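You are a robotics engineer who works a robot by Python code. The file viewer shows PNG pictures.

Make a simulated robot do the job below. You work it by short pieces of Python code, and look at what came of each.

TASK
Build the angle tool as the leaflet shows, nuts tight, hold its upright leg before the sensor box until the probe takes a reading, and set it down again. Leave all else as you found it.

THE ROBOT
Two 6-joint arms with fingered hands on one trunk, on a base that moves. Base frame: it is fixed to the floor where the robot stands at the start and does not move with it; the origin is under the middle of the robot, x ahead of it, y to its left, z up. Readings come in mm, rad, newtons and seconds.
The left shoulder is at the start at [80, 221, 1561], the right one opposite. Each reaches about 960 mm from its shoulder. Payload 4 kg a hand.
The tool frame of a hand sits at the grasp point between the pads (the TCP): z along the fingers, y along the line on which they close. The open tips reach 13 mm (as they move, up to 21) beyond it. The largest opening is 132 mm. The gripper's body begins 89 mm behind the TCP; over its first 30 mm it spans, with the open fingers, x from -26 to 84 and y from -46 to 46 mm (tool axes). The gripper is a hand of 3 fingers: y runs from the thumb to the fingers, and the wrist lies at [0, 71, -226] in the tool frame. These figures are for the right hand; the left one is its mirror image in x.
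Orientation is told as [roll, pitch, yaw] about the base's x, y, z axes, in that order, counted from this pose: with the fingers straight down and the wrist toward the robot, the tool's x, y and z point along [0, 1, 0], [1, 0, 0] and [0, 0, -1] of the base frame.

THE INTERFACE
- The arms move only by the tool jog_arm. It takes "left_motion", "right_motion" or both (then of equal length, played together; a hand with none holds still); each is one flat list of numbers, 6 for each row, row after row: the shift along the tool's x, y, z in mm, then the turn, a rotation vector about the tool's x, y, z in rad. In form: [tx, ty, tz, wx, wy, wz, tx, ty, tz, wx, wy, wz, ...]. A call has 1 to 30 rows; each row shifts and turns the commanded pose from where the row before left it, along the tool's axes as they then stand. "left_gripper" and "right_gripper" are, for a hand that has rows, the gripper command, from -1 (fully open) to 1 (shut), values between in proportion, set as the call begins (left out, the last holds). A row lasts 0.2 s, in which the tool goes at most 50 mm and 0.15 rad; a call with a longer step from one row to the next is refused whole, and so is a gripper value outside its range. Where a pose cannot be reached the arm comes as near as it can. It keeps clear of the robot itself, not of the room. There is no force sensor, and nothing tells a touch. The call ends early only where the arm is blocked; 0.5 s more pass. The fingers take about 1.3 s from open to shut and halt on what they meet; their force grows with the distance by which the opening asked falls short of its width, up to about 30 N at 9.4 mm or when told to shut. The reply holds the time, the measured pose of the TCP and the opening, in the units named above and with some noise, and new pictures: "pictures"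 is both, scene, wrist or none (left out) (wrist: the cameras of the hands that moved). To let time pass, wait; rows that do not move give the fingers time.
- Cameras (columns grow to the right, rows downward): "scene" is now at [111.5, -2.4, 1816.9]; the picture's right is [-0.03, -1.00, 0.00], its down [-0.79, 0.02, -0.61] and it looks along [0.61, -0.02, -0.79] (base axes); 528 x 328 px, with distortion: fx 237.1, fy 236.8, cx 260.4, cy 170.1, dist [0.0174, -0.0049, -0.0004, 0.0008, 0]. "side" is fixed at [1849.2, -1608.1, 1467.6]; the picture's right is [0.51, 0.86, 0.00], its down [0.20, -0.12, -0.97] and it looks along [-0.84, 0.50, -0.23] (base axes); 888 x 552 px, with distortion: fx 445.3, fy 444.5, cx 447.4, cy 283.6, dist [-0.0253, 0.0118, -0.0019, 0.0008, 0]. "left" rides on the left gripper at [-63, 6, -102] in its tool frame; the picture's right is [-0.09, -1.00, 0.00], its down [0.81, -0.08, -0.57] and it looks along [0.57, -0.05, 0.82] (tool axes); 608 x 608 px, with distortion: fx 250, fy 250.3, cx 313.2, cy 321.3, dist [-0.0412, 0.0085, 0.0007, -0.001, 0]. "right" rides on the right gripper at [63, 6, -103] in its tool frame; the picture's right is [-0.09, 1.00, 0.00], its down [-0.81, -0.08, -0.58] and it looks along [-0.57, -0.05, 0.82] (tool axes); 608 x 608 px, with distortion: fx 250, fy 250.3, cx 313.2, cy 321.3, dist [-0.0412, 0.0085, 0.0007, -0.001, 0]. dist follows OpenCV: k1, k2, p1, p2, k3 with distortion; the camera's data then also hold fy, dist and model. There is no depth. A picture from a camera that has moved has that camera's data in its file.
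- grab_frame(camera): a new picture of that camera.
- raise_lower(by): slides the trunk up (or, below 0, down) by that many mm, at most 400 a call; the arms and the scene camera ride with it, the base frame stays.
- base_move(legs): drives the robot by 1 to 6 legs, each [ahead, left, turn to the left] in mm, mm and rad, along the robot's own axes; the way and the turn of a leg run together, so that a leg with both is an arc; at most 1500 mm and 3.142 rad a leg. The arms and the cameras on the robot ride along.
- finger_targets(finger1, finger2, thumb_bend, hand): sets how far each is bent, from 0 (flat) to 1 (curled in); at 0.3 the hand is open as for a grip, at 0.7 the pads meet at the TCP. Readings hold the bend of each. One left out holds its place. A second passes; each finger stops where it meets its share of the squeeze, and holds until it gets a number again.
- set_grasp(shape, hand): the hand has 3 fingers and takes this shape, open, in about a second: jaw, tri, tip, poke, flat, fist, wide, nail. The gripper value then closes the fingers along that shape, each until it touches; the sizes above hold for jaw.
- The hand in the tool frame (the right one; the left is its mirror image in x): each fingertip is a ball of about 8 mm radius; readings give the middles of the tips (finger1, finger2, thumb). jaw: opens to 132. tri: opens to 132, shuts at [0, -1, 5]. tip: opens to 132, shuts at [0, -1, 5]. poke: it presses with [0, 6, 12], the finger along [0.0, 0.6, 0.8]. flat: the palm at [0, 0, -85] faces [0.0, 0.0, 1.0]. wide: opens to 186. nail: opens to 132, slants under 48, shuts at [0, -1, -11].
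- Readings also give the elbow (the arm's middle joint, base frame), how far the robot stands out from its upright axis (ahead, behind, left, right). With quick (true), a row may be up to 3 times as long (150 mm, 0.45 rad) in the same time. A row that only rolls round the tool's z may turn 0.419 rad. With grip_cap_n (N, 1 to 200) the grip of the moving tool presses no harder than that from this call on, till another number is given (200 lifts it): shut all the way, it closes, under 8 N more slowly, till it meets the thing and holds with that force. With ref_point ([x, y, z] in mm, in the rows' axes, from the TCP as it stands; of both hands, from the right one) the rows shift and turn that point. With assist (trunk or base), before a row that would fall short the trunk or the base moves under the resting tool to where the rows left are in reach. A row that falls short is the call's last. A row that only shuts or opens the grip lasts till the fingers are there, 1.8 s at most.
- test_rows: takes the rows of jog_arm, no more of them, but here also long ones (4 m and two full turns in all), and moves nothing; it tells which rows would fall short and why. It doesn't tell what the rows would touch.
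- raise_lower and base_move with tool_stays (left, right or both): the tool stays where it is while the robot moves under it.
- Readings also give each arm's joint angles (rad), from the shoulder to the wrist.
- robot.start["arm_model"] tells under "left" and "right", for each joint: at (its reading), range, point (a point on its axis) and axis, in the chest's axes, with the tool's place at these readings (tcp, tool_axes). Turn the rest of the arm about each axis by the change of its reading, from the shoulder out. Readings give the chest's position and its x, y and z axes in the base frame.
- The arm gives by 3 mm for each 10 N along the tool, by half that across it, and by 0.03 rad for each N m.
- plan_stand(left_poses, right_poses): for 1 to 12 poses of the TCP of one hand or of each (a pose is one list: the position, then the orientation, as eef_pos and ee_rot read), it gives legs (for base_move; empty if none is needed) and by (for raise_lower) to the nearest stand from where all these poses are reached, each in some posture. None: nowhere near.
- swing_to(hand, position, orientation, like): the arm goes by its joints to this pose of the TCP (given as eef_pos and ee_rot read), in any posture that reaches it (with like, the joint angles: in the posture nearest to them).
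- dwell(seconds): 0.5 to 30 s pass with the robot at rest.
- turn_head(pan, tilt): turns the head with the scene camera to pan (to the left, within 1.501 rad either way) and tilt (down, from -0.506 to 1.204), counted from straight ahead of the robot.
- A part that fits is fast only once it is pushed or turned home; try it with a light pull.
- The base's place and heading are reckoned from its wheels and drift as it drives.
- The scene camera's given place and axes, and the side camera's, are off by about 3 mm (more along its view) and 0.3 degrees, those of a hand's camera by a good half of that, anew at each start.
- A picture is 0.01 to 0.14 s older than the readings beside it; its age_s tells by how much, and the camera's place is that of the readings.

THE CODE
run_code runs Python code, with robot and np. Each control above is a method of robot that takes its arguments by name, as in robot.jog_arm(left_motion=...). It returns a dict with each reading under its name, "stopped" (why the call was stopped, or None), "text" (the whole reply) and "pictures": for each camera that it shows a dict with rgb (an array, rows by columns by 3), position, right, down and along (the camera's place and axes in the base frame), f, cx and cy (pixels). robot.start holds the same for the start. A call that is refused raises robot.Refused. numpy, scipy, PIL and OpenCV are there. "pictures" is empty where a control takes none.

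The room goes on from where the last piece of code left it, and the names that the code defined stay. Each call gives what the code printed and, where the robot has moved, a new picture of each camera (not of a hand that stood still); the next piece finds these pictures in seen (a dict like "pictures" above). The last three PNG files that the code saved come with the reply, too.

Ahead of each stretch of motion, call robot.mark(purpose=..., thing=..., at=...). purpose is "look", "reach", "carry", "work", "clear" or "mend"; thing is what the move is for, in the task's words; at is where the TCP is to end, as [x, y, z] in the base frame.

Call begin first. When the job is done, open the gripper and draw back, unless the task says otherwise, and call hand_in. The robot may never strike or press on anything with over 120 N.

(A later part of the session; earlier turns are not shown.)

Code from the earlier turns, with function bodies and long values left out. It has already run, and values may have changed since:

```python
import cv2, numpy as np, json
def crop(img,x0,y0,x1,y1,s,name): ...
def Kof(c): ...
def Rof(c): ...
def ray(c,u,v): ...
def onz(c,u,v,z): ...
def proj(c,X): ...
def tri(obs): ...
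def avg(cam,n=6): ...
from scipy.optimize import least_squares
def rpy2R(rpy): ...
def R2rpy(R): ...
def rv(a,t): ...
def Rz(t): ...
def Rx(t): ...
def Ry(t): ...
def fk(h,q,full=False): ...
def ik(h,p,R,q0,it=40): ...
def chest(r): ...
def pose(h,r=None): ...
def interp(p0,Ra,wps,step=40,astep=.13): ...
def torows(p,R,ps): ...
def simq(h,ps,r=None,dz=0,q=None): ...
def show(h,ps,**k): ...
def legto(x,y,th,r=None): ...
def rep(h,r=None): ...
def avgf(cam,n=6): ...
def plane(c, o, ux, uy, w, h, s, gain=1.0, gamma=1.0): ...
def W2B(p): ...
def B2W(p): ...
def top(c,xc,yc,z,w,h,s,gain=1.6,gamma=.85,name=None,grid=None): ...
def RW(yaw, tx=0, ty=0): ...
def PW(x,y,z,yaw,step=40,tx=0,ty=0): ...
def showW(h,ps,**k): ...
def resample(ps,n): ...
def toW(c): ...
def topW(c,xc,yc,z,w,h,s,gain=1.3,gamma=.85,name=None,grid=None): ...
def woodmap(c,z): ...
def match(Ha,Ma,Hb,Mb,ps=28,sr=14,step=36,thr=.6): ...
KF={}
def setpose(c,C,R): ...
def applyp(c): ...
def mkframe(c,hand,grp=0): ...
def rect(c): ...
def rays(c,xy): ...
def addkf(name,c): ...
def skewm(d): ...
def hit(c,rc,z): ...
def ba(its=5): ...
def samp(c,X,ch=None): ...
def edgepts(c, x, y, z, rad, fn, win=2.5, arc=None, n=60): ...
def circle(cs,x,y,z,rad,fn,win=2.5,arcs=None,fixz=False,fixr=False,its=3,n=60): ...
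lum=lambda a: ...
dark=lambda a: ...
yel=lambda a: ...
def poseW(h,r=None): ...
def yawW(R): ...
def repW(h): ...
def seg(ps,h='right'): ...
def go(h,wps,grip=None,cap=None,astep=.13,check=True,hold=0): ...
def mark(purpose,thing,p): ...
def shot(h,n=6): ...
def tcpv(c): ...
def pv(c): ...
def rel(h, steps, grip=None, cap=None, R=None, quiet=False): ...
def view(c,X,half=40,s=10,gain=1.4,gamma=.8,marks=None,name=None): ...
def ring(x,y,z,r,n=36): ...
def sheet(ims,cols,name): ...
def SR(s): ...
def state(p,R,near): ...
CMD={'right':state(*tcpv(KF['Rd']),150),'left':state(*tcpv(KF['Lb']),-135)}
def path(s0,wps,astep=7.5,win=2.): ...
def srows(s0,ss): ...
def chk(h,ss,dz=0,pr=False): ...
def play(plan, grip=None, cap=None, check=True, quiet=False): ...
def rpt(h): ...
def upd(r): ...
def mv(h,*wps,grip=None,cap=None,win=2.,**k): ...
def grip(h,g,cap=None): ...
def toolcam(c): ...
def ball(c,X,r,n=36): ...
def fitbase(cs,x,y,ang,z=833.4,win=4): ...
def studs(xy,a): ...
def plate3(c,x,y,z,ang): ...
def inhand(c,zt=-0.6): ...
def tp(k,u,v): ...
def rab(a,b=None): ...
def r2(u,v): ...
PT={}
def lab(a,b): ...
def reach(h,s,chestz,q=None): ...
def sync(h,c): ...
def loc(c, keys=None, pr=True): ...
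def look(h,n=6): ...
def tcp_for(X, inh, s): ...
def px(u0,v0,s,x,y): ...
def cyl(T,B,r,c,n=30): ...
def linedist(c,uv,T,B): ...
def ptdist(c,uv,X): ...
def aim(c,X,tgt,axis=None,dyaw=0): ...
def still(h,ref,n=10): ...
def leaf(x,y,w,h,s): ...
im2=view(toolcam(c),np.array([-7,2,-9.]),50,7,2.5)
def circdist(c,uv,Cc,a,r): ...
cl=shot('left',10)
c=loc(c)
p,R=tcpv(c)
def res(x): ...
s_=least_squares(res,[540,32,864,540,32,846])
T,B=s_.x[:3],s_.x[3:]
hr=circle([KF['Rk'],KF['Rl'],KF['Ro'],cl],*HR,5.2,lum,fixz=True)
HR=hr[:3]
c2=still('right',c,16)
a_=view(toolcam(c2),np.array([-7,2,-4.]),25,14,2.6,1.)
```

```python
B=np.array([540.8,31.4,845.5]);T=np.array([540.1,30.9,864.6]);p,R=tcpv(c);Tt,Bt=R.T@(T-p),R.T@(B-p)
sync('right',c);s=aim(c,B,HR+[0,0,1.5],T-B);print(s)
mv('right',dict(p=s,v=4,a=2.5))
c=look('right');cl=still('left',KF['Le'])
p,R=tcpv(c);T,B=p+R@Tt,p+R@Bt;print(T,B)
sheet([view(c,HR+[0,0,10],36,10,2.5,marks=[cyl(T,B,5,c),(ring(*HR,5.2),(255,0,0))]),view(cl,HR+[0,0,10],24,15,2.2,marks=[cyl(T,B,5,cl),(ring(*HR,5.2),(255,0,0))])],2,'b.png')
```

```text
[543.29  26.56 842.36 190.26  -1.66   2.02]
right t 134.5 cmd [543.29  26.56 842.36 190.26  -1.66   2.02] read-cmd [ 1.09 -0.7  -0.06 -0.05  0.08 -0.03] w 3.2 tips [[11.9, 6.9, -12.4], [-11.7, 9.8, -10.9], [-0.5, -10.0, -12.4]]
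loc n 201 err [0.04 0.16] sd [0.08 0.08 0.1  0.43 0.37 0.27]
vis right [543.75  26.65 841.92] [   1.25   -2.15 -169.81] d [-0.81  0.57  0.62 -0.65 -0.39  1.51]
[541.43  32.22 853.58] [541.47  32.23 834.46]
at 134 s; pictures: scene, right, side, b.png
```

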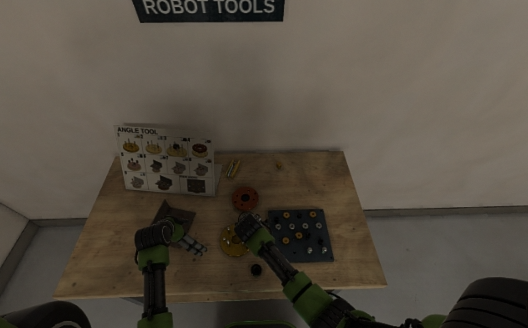

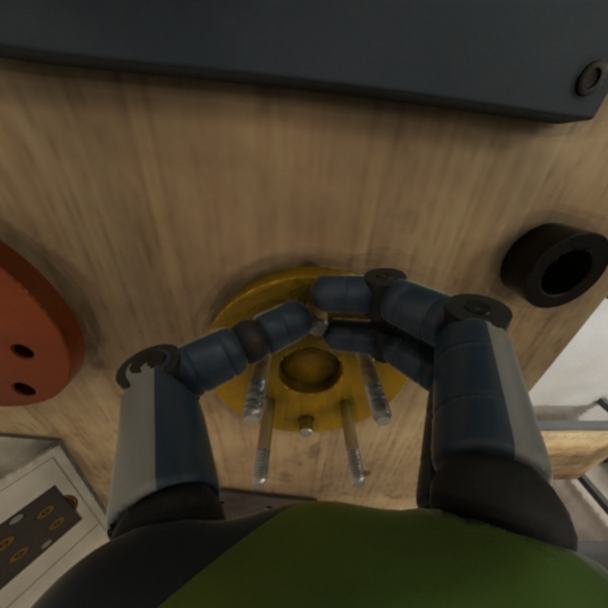

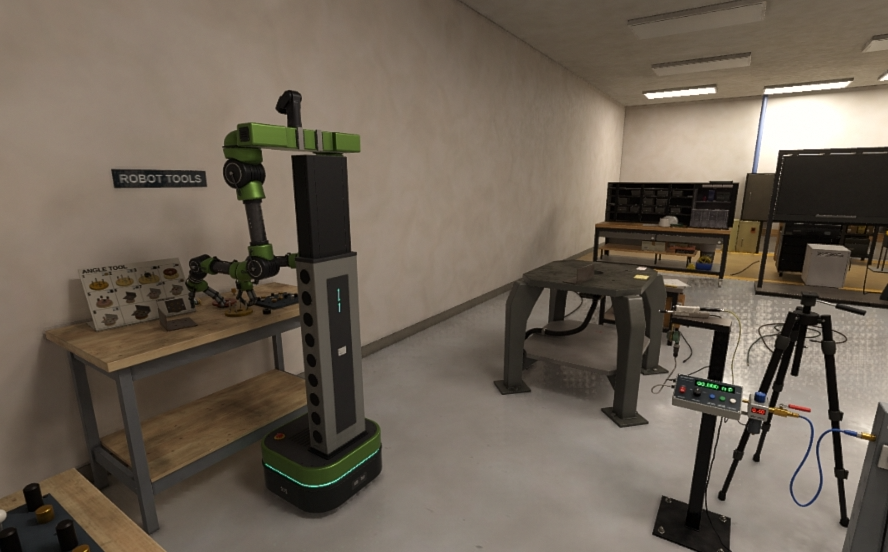

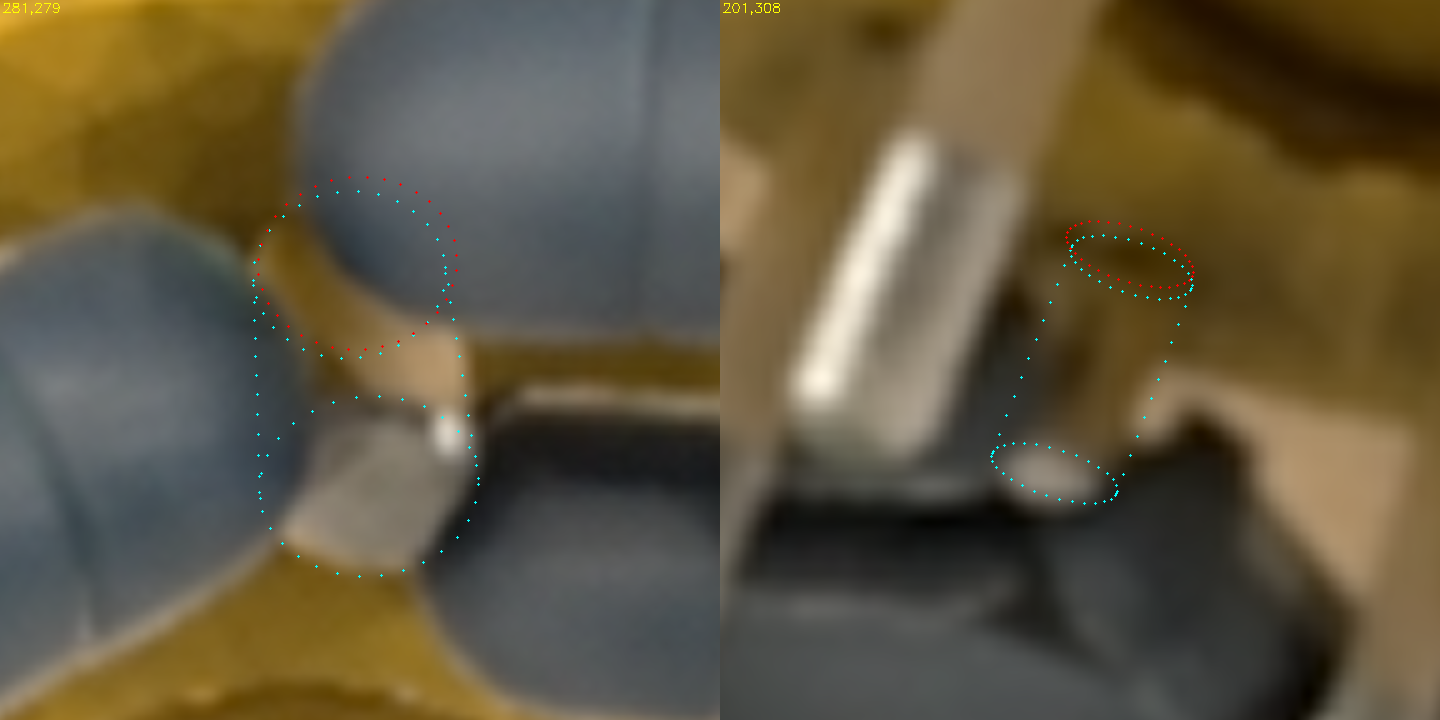

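```python
mark('work','dowel pin',[543.3,26.6,833])
mv('right',dict(d=[-.2,0,-5],v=1.7),win=1.)
c=look('right');cl=still('left',KF['Le'])
p,R=tcpv(c);T,B=p+R@Tt,p+R@Bt;print(T,B)
sheet([view(c,HR+[0,0,10],36,10,2.5,marks=[cyl(T,B,5,c),(ring(*HR,5.2),(255,0,0))]),view(cl,HR+[0,0,10],24,15,2.2,marks=[cyl(T,B,5,cl),(ring(*HR,5.2),(255,0,0))])],2,'b.png')
```

```text
right t 135.5 cmd [543.09  26.56 837.36 190.26  -1.66   2.02] read-cmd [ 0.62 -0.45  0.34 -0.05  0.08 -0.03] w 1.2 tips [[12.4, 4.6, -12.3], [-12.2, 10.6, -9.5], [0.1, -8.5, -12.7]]
loc n 185 err [0.05 0.19] sd [0.08 0.08 0.1  0.44 0.35 0.29]
vis right [543.5   26.67 837.93] [   1.24   -2.14 -169.81] d [ 0.63  0.78  0.12 -1.5  -0.25  1.06]
[541.19  32.23 849.59] [541.23  32.25 830.47]
at 135 s; pictures: scene, right, side, b.png
```

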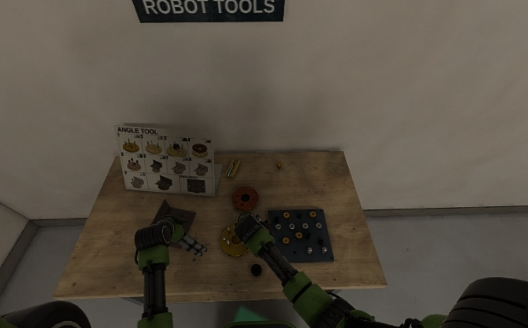

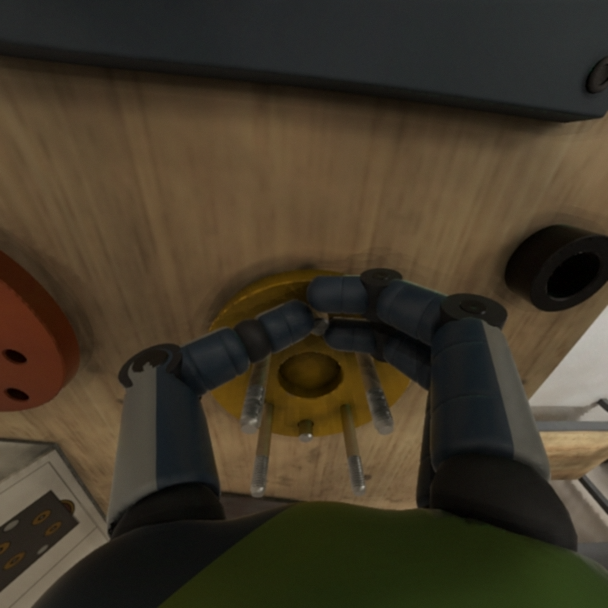

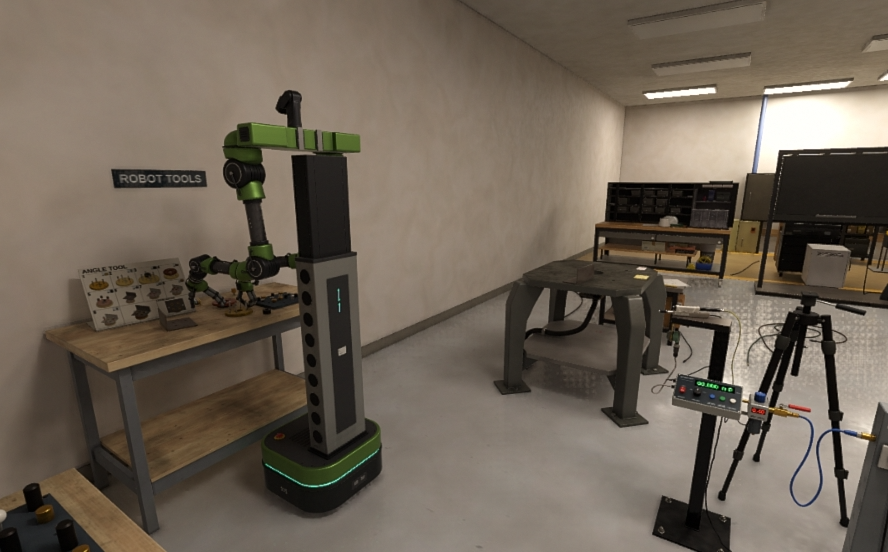

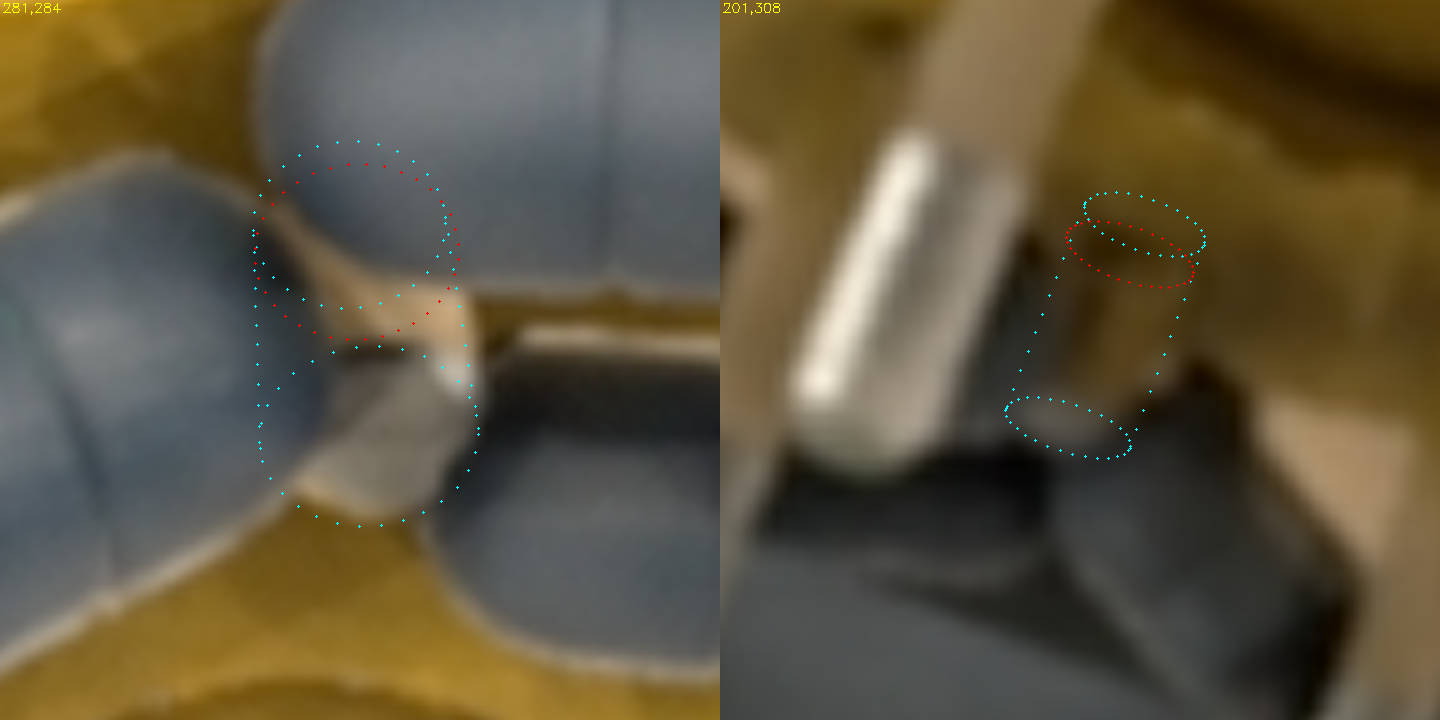

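```python
mv('right',dict(d=[0,0,-6],v=2),win=1.)
c=look('right');cl=still('left',KF['Le'])
p,R=tcpv(c);T,B=p+R@Tt,p+R@Bt;print(T,B)
sheet([view(c,HR+[0,0,10],36,10,2.5,marks=[cyl(T,B,5,c),(ring(*HR,5.2),(255,0,0))]),view(cl,HR+[0,0,10],24,15,2.2,marks=[cyl(T,B,5,cl),(ring(*HR,5.2),(255,0,0))])],2,'b.png')
```

```text
right t 136.5 cmd [543.09  26.56 831.36 190.26  -1.66   2.02] read-cmd [ 2.21 -1.08  1.34 -0.11  0.26 -0.06] w 1.3 tips [[12.4, 4.6, -12.3], [-12.2, 10.6, -9.5], [0.1, -8.5, -12.7]]
loc n 167 err [0.04 0.18] sd [0.08 0.08 0.1  0.43 0.35 0.3 ]
vis right [543.28  26.84 833.16] [   1.19   -2.06 -169.82] d [ 0.7   0.37  0.1  -1.04 -0.61  0.44]
[540.95  32.39 844.83] [541.02  32.43 825.71]
at 137 s; pictures: scene, right, side, b.png
```

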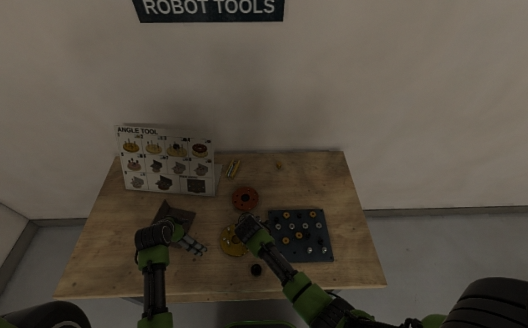

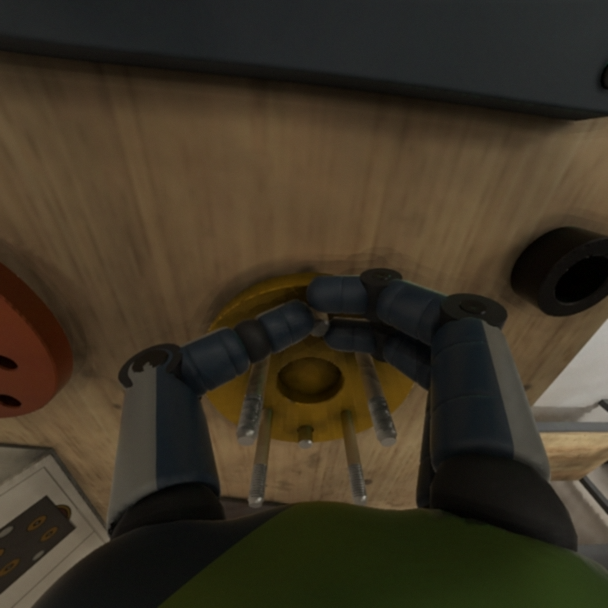

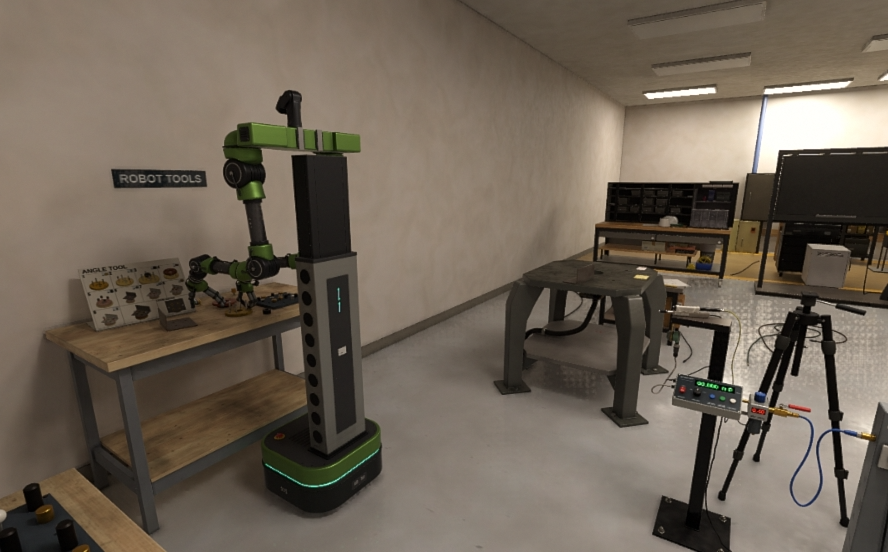

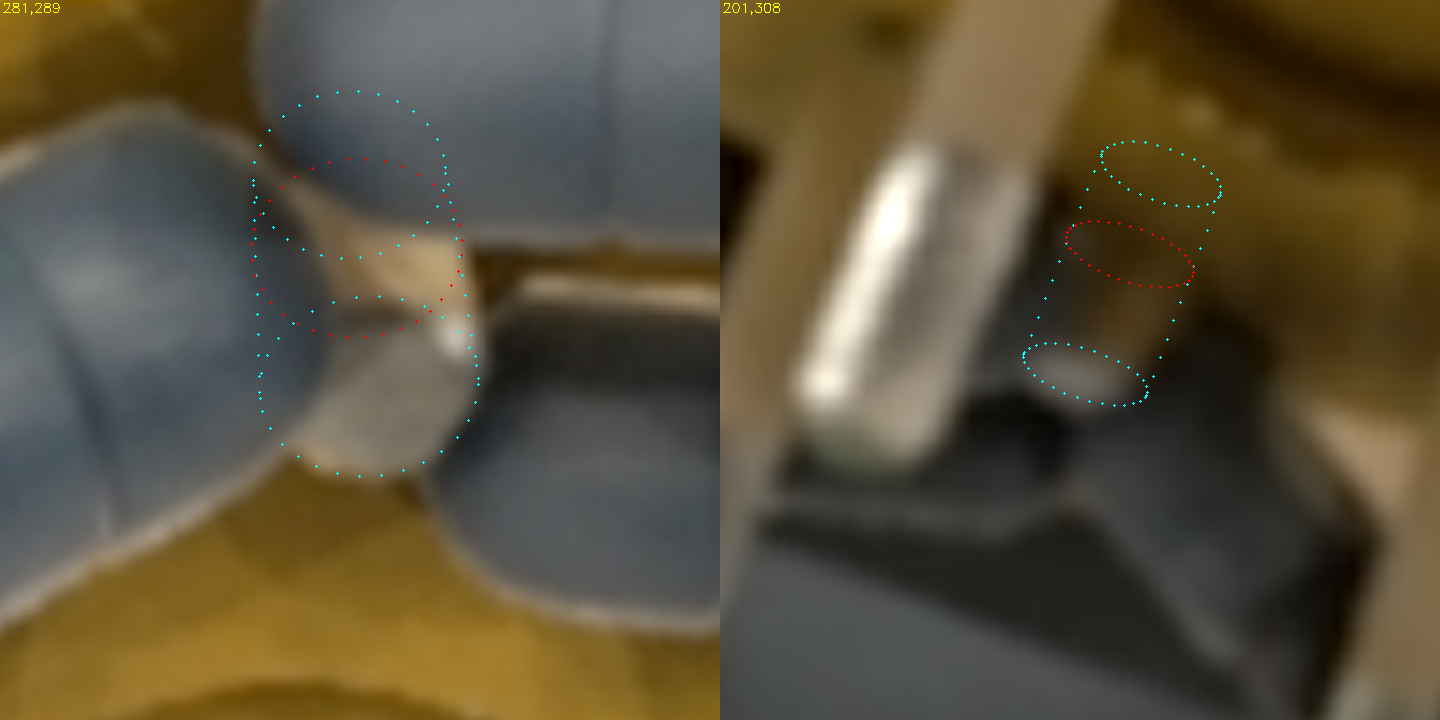

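```python
CMD['right'][:3]=p;CMD['right'][2]-=1.2
play({'right':[CMD['right']+[0,0,1.5,0,0,0]]},{'right':0.78},200,check=False)
tip=np.array([-12,15.5+1.2,-11.]);s=np.r_[0,0,0,188,0,0.];s[:3]=tcp_for([*HR[:2],845+9+5],tip,s);print(s)
mv('right',dict(z=s[2],v=10),dict(p=s,v=12),dict(d=[0,0,-11.5],v=5),win=1.)
c=look('right');cl=still('left',KF['Le'])
sheet([view(c,HR+[0,0,10],36,10,2.5,marks=[ring(*HR[:2],845,4.3),(ring(*HR,5.2),(255,0,0))]),view(cl,HR+[0,0,10],24,15,2.2,marks=[ring(*HR[:2],845,4.3),(ring(*HR,5.2),(255,0,0))])],2,'b.png')
```

```text
right t 137.5 cmd [543.28  26.84 833.46 190.26  -1.66   2.02] read-cmd [ 1.61 -1.71 -0.76 -0.11  0.2  -0.07] w 15.9 tips [[12.3, 13.8, -11.1], [-12.3, 15.7, -10.8], [-0.1, -17.2, -12.5]]
[559.21  22.58 848.   188.     0.     0.  ]
right t 139.6 cmd [559.21  22.58 836.5  188.     0.     0.  ] read-cmd [ 1.8   0.19  2.8  -0.07  0.28  0.1 ] w 15.1 tips [[12.6, 14.7, -11.1], [-12.4, 14.1, -13.1], [-0.5, -16.3, -12.5]]
loc n 201 err [0.05 0.17] sd [0.1  0.08 0.1  0.43 0.54 0.28]
vis right [559.85  23.16 840.41] [  -0.23   -0.02 -172.03] d [ 0.52 -0.27  0.96 -2.79 -0.92  1.47]
at 140 s; pictures: scene, right, side, b.png
```

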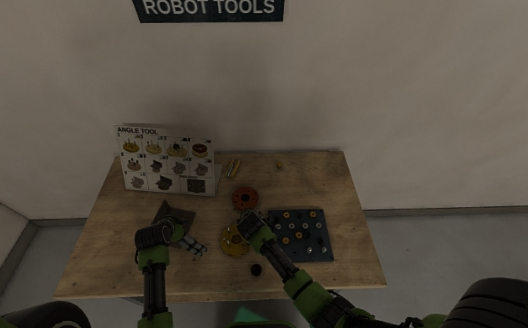

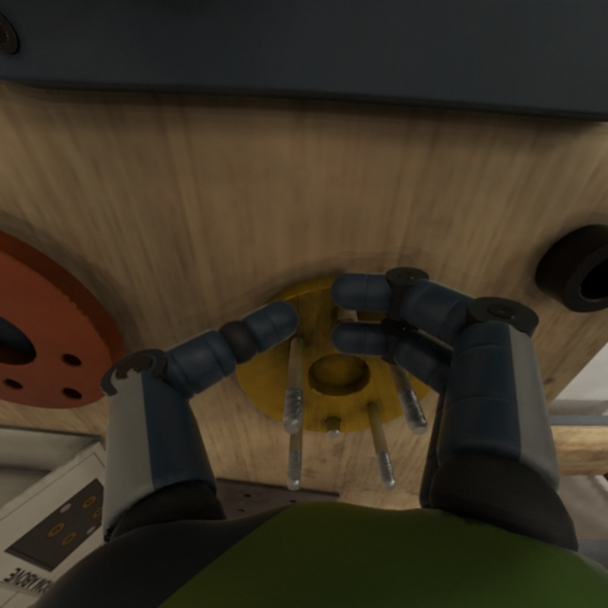

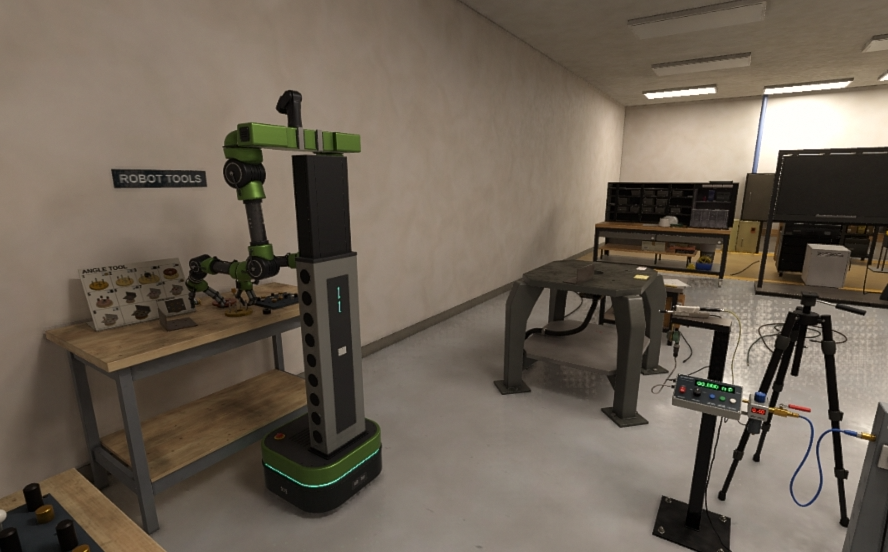

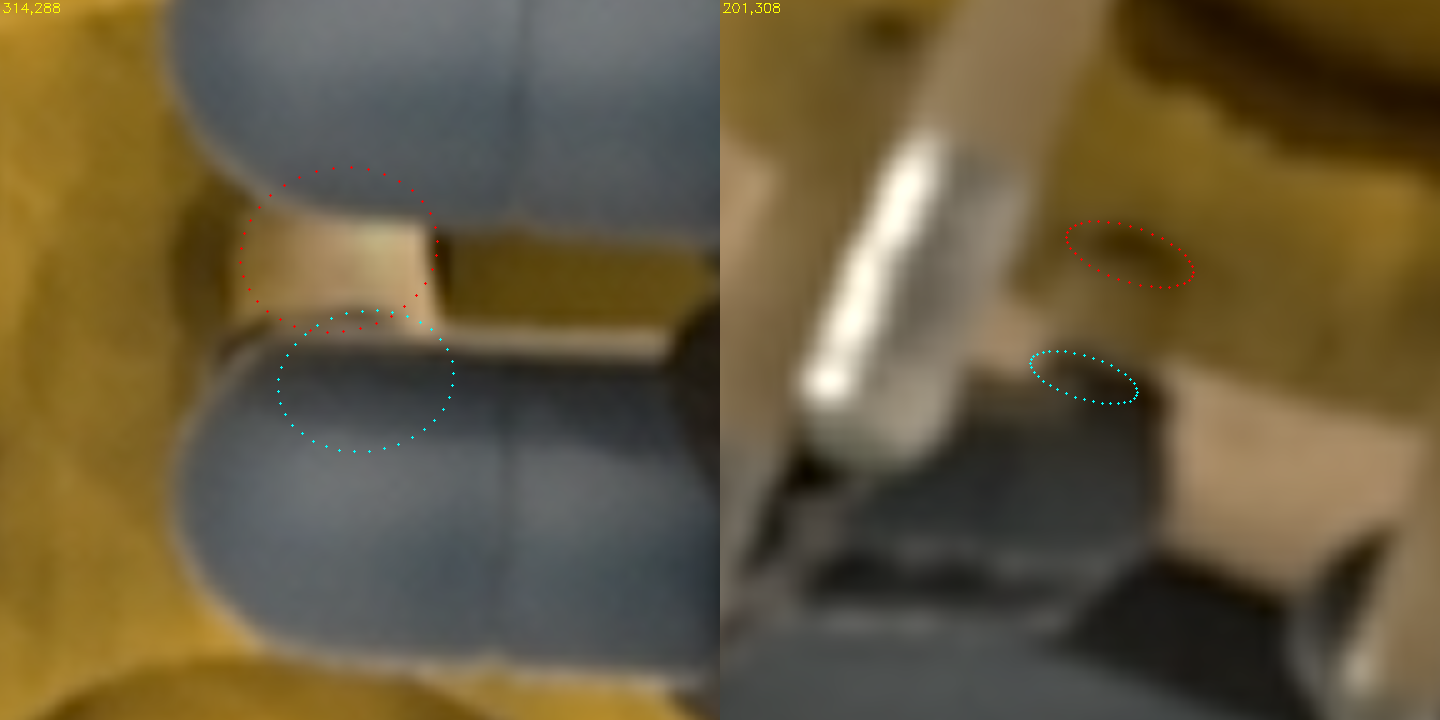

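```python
mark('reach','black ring',[419,2,840])
mv('right',dict(d=[0,-6,26],v=16),dict(p=[500,0,880,184]),dict(p=[420,2,880,180.5]))
upd(robot.set_grasp(shape='jaw',hand='right'))
c=look('right');addkf('Rp',c)
rg=circle([c,KF['Rm'],KF['Rl']],*PT['ring'],19.5,lum,arcs=[(0,180),(60,150),(200,290)]);print(rg)
rg2=circle([c],rg[0],rg[1],rg[2],12,lum,fixz=True);print(rg2)
sheet([view(c,PT['ring'],45,8,3.,.7,marks=[ring(*rg[:4]),ring(*rg[:2],820,rg[3])])],1,'a.png')
```

```text
right t 141.8 cmd [420.    2.  880.  180.5   0.    0. ] read-cmd [ 0.16 -1.98  0.   -0.02  0.34 -0.11] w 14.4 tips [[12.6, 14.7, -11.1], [-11.5, 15.0, -10.8], [-0.5, -16.3, -12.5]]
loc n 274 err [0.04 0.13] sd [0.09 0.11 0.09 0.39 0.26 0.34]
vis right [419.53   0.84 880.04] [  -0.27    0.14 -179.51] d [-0.33  0.8   0.43 -1.04 -1.81  1.97]
[420.45   1.33 841.22  19.63   0.08 153.  ]
[420.06   1.04 841.22  11.94   0.15  56.  ]
at 143 s; pictures: scene, right, side, a.png
```

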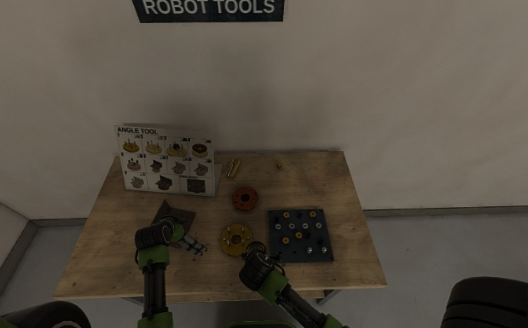

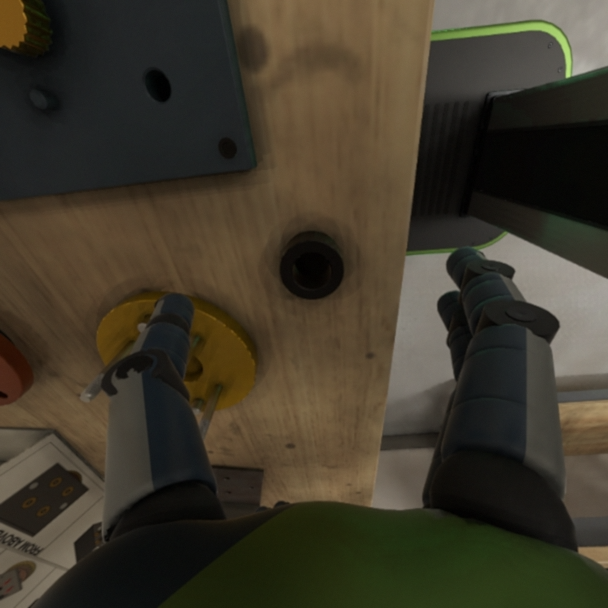

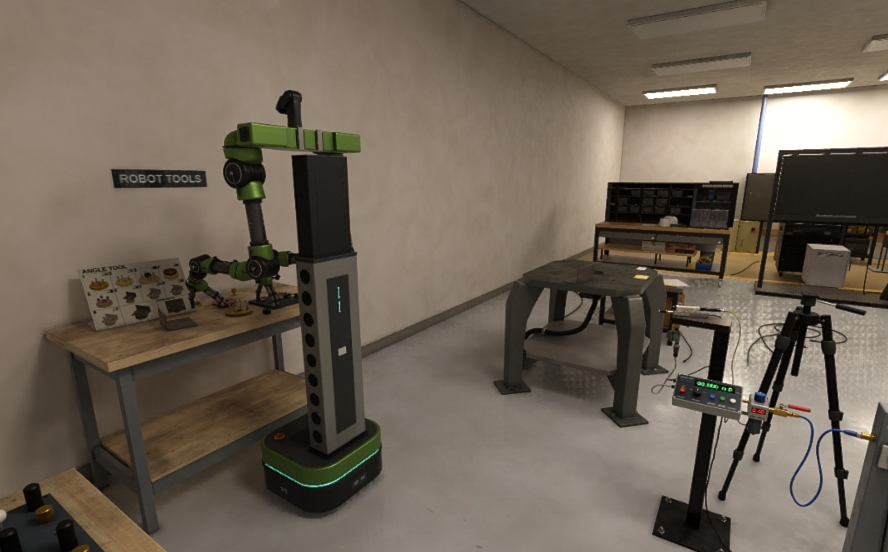

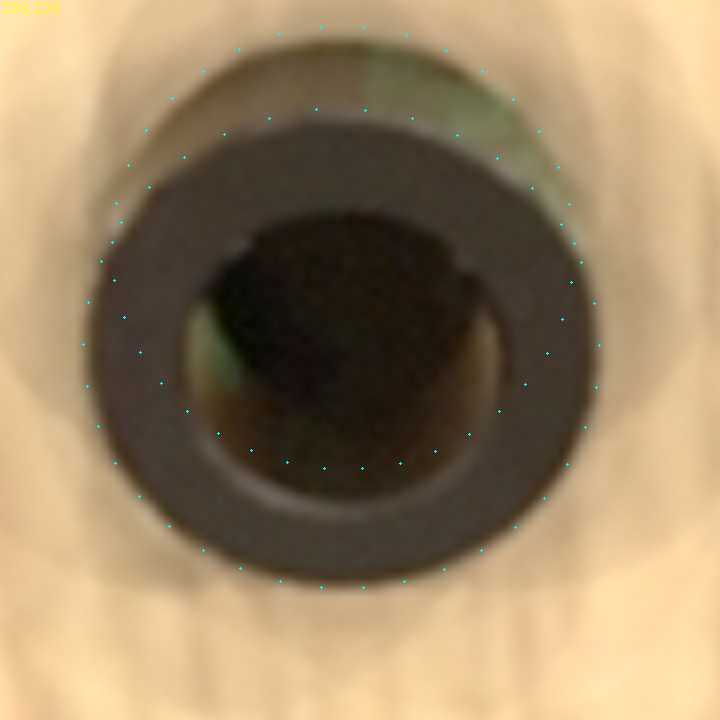

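```python
sync('right',c)
s=np.r_[0,0,0,180.5,0,0.];s[:3]=tcp_for([420.4,1.3,840.5],[-.3,3,-1],s);print(s)
mv('right',dict(p=s+[0,0,22,0,0,0],v=5),dict(p=s,v=10),grip=0.22,cap=15)
grip('right',0.56)
c=look('right');pg=tcpv(c)[0];zt=pg[2]-840.5;print(zt)
t=inhand(c);a=circle(t,0,-3,-zt,19.6,lum,fixz=True,fixr=True,arcs=(110,250));print(a)
mark('carry','black ring',[540,80,846])
mv('right',dict(d=[0,0,25],v=12),dict(p=[450,15,905]),dict(p=[543,80,912]),dict(z=875,v=16))
c=look('right');cl=still('left',KF['Le'])
t=inhand(c);a=circle(t,*a[:3],19.6,lum,fixz=True,fixr=True,arcs=(110,250));print(a)
bxy,bang=fitbase(c,540.4,80.3,.6)
sheet([view(t,a[:3],72,5,3.,.7,marks=[ring(*a[:4]),ring(*a[:3],12)]),view(cl,np.array([540,80,855.]),45,8,2.2)],2,'a.png')
```

```text
[423.4    1.03 839.5  180.5    0.     0.  ]
right t 144.8 cmd [423.4    1.03 839.5  180.5    0.     0.  ] read-cmd [ 2.52  1.22 -0.9   0.04 -0.23  0.11] w 51.1 tips [[11.9, 33.7, 4.3], [-12.6, 33.2, 5.2], [0.2, -35.0, 3.8]]
right t 146.2 cmd [423.4    1.03 839.5  180.5    0.     0.  ] read-cmd [ 2.6   1.18 -1.1   0.04 -0.23 -0.  ] w 33.9 tips [[12.2, 24.2, 4.8], [-11.9, 25.2, 5.0], [0.2, -23.8, 2.9]]
loc n 273 err [0.03 0.14] sd [0.09 0.1  0.1  0.41 0.23 0.35]
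vis right [425.13   1.73 838.86] [   0.28    0.03 -179.46] d [ 0.45 -0.39 -0.03 -0.24  1.14  0.55]
-1.6353462672059322
[-0.47 -2.81  1.64 19.6   0.04 54.  ]
right t 148.9 cmd [543.   80.  875.  180.5   0.    0. ] read-cmd [ 2.31  1.32  0.3   0.04 -0.23 -0.  ] w 33.9 tips [[12.2, 24.2, 4.8], [-11.9, 25.2, 5.0], [0.2, -23.8, 2.9]]
loc n 362 err [0.04 0.11] sd [0.09 0.07 0.05 0.29 0.36 0.19]
vis right [544.76  81.63 875.85] [   0.26    0.04 -179.48] d [-0.63 -0.26  1.43  0.83 -0.79  0.81]
[-0.53 -2.71  1.64 19.6   0.05 54.  ]
rim [540.66  80.1  833.4   64.65   0.15  45.  ]
dowel hole [541.03 126.62 833.4    5.2    0.44  49.  ]
dowel hole [541.69  34.8  833.4    5.2    0.31  33.  ]
ang 0.4129589577936501 mid [541.36  80.71] dist 91.81934772965153
at 149 s; pictures: scene, right, side, a.png
```

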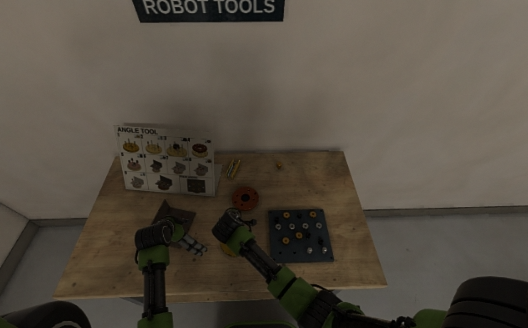

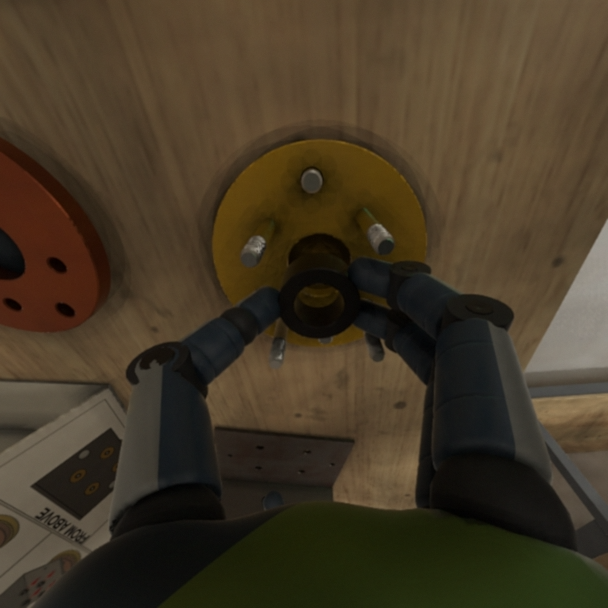

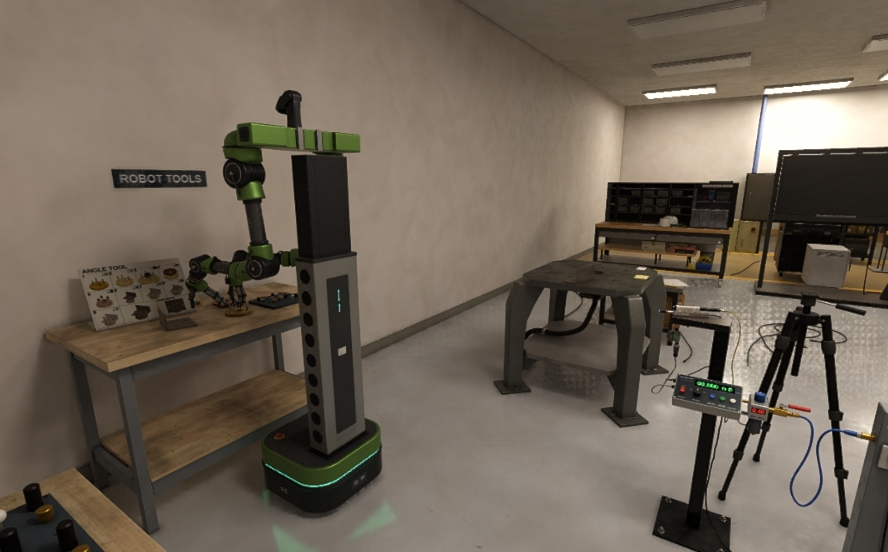

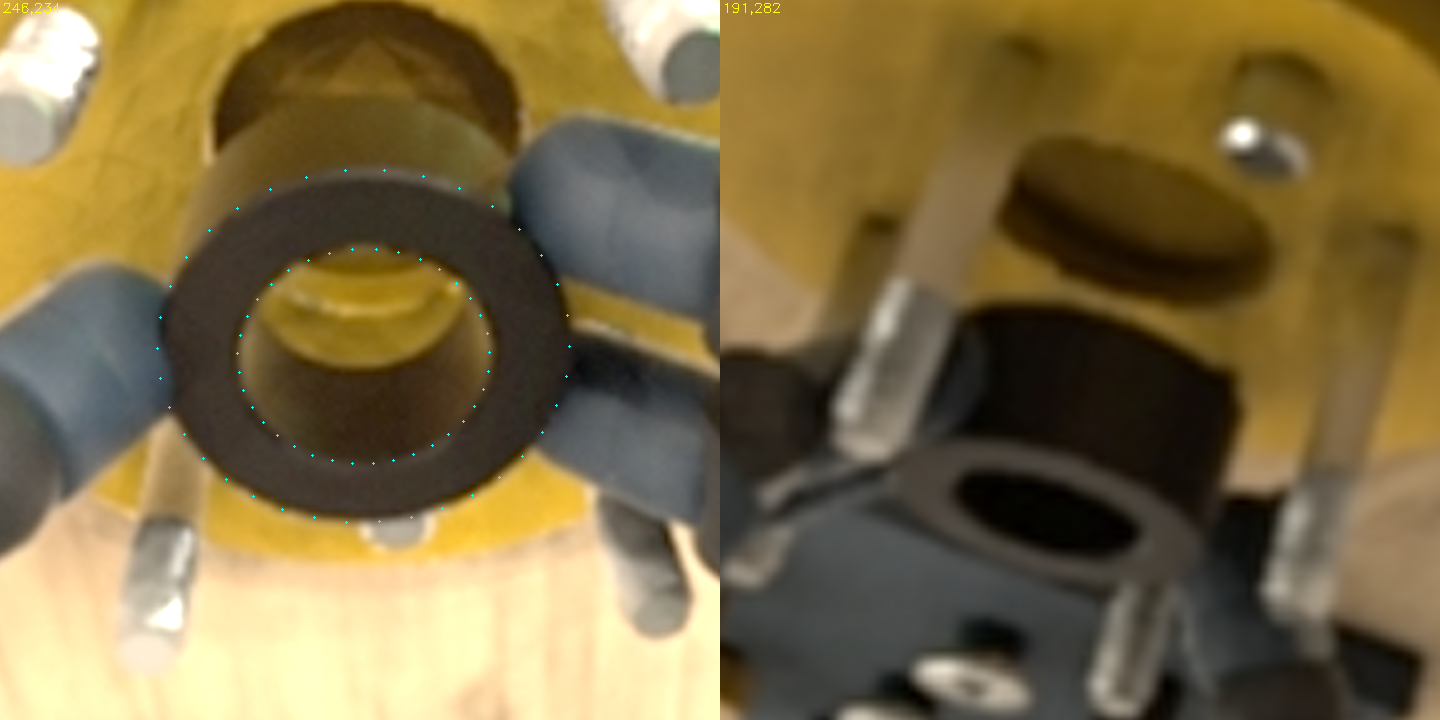

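```python
p,R=tcpv(c);It=np.array([-.5,2.75,-1.64]);Xr=p+R@It;print(Xr,circle([c,cl],*Xr,12,lum))
bo=circle([KF['Rk'],KF['Rl'],KF['Ro']],540.5,80.2,833.4,20,lum,fixz=True);print(bo)
BC=np.array([540.5,80.2])
sync('right',c);s=aim(c,Xr,[*BC,855.5],-R[:,2]);print(s)
mv('right',dict(p=s,v=8))
c=look('right');p,R=tcpv(c);print(p+R@It)
```

```text
[542.01  82.11 877.48] [540.72  82.43 877.52  11.81   0.29  94.  ]
[540.6   80.28 833.4   20.07   0.15 179.  ]
[543.25  79.72 853.86 180.52   0.     0.  ]
right t 150.3 cmd [543.25  79.72 853.86 180.52   0.     0.  ] read-cmd [-1.88  0.43 -0.46 -0.04  0.23  0.12] w 33.9 tips [[12.2, 24.2, 4.8], [-11.9, 25.2, 5.0], [0.2, -23.8, 2.9]]
loc n 329 err [0.04 0.12] sd [0.07 0.07 0.05 0.28 0.29 0.2 ]
vis right [541.72  78.93 853.54] [  -0.1    -0.02 -179.49] d [-0.35  0.66 -0.38  1.45 -0.95  1.56]
[538.97  79.4  855.18]
at 150 s; pictures: scene, right, side
```

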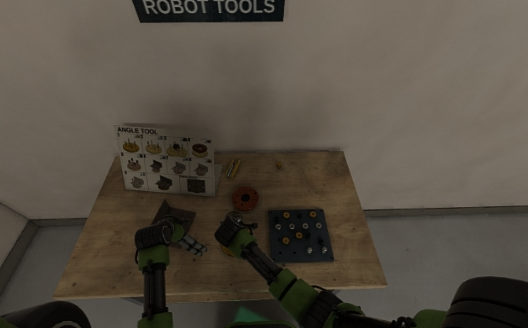

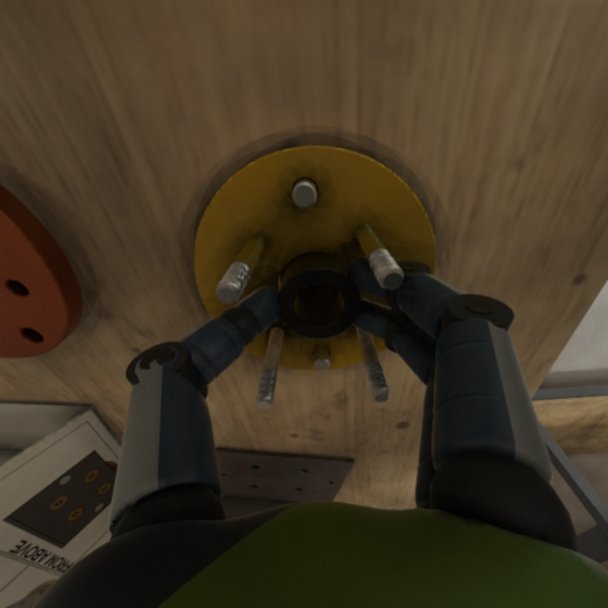

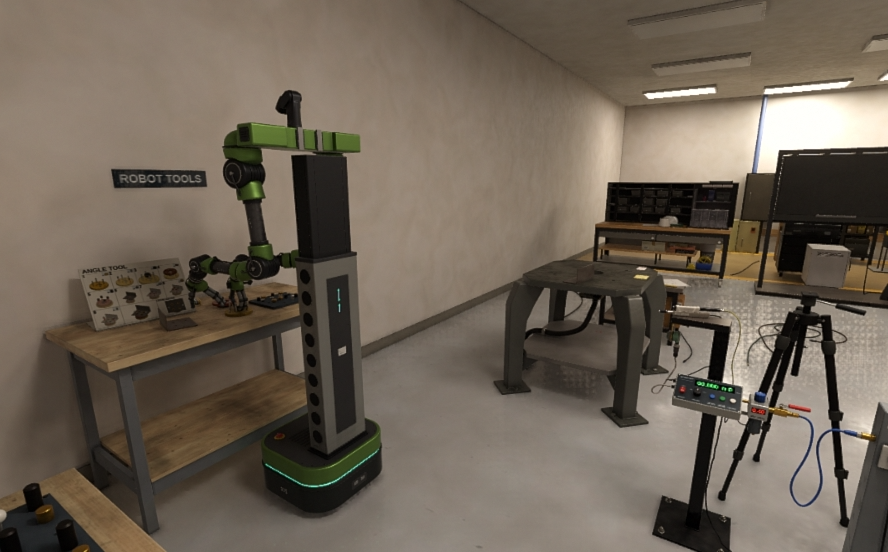

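```python
mv('right',dict(d=[1.5,.8,-.5],v=2),win=1.)
c=look('right');p,R=tcpv(c);Xr=p+R@It;print(Xr)
cl=look('left',10);print(circle([c,cl],*Xr,12,lum),circle(c,*Xr,12,lum,fixz=True),circle(cl,*Xr,12,lum,fixz=True))
sheet([view(c,Xr,60,6,4.,.7,marks=[ring(*Xr,19.6),ring(*Xr[:2],Xr[2]-20,19.6),(ring(*BC,833.4,20.1),(255,0,0))]),view(cl,Xr-[0,0,10],30,12,3.5,.7,marks=[ring(*Xr,19.6),ring(*Xr[:2],Xr[2]-20,19.6),(ring(*BC,833.4,20.1),(255,0,0))])],2,'a.png')
```

```text
right t 151.0 cmd [544.75  80.52 853.36 180.52   0.     0.  ] read-cmd [-0.4  -0.96 -0.66 -0.04  0.23  0.12] w 33.9 tips [[12.2, 24.2, 4.8], [-11.9, 25.2, 5.0], [0.2, -23.8, 2.9]]
loc n 325 err [0.04 0.13] sd [0.07 0.07 0.05 0.27 0.28 0.2 ]
vis right [543.45  79.2  852.13] [  -0.11   -0.02 -179.48] d [-0.27  0.35  0.21 -0.46  1.17  0.6 ]
[540.7   79.67 853.78]
loc n 642 err [0.03 0.09] sd [0.06 0.06 0.07 0.41 0.26 0.22]
vis left [535.14 234.87 904.25] [  24.38   -6.   -147.48] d [-0.78  0.04 -1.   -1.24  1.11  1.92]
[540.53  79.94 853.38  11.86   0.35 112.  ] [541.66  79.79 853.78  11.86   0.27  45.  ] [540.22  80.59 853.78  12.02   0.26  60.  ]
at 151 s; pictures: scene, side, a.png
```

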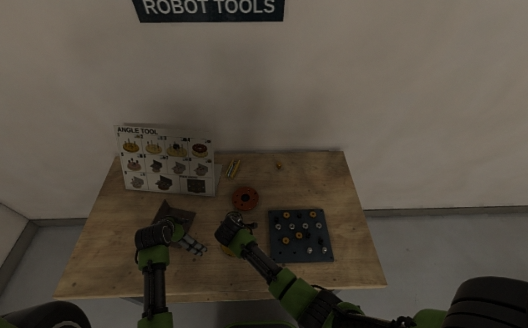

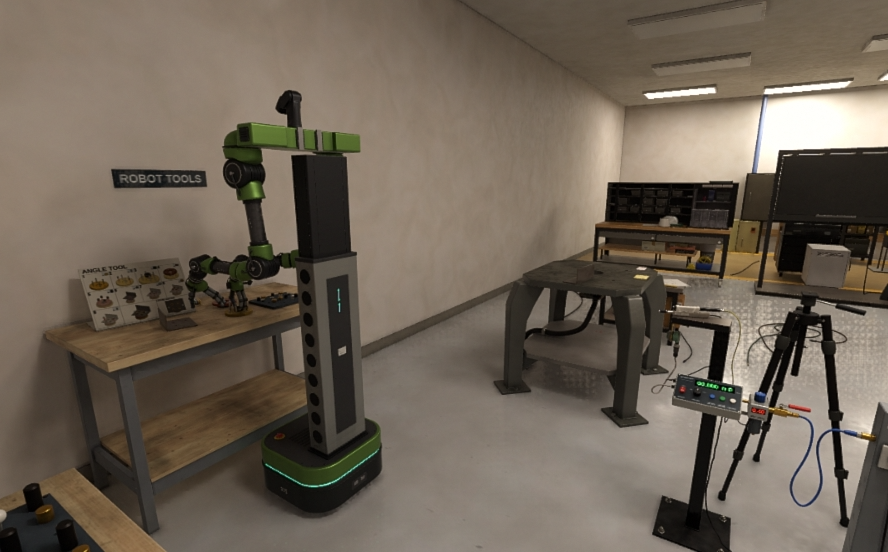

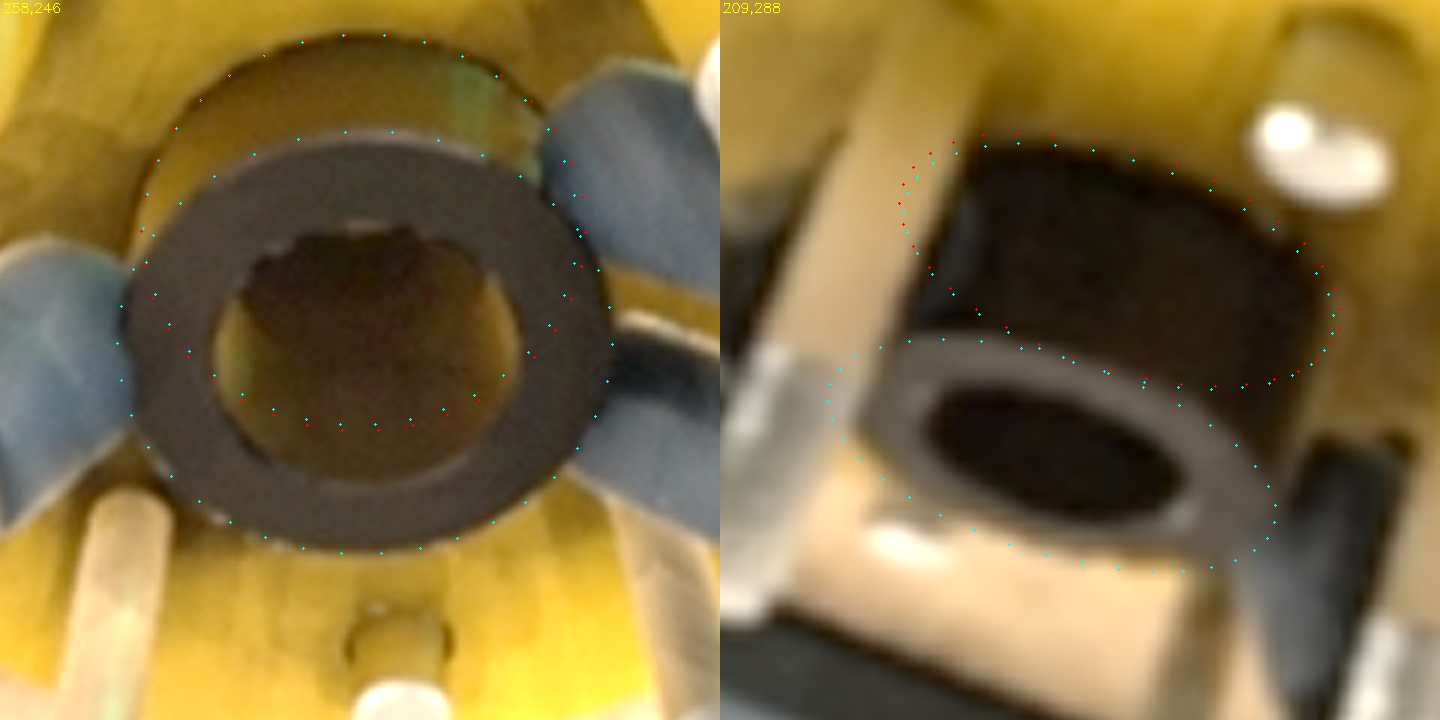

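```python
mark('work','black ring',[543.3,79.7,848])
mv('right',dict(d=[0,.4,-1],v=1.5),dict(d=[0,0,-5],v=1.7),win=1.)
c=look('right');p,R=tcpv(c);Xr=p+R@It;print(Xr)
t=inhand(c);print(circle(t,*a[:3],19.6,lum,fixz=True,fixr=True,arcs=(110,250)))
cl=still('left',cl)
sheet([view(c,Xr,60,6,4.,.7,marks=[ring(*Xr,19.6),(ring(*BC,833.4,20.1),(255,0,0))]),view(cl,Xr-[0,0,10],30,12,3.5,.7,marks=[ring(*Xr,19.6),(ring(*BC,833.4,20.1),(255,0,0))])],2,'a.png')
```

```text
right t 152.1 cmd [544.75  80.92 847.36 180.52   0.     0.  ] read-cmd [-0.98 -2.64  0.94  0.02  0.06  0.17] w 34.4 tips [[12.2, 24.2, 4.8], [-11.9, 25.2, 5.0], [0.2, -23.8, 2.9]]
loc n 307 err [0.04 0.12] sd [0.07 0.07 0.05 0.27 0.29 0.21]
vis right [543.46  79.85 848.5 ] [  -0.04   -0.1  -179.47] d [ 0.72  0.35  1.07 -0.27 -0.67  0.04]
[540.71  80.33 850.14]
[-0.35 -2.96  1.64 19.6   0.15 51.  ]
at 152 s; pictures: scene, right, side, a.png
```

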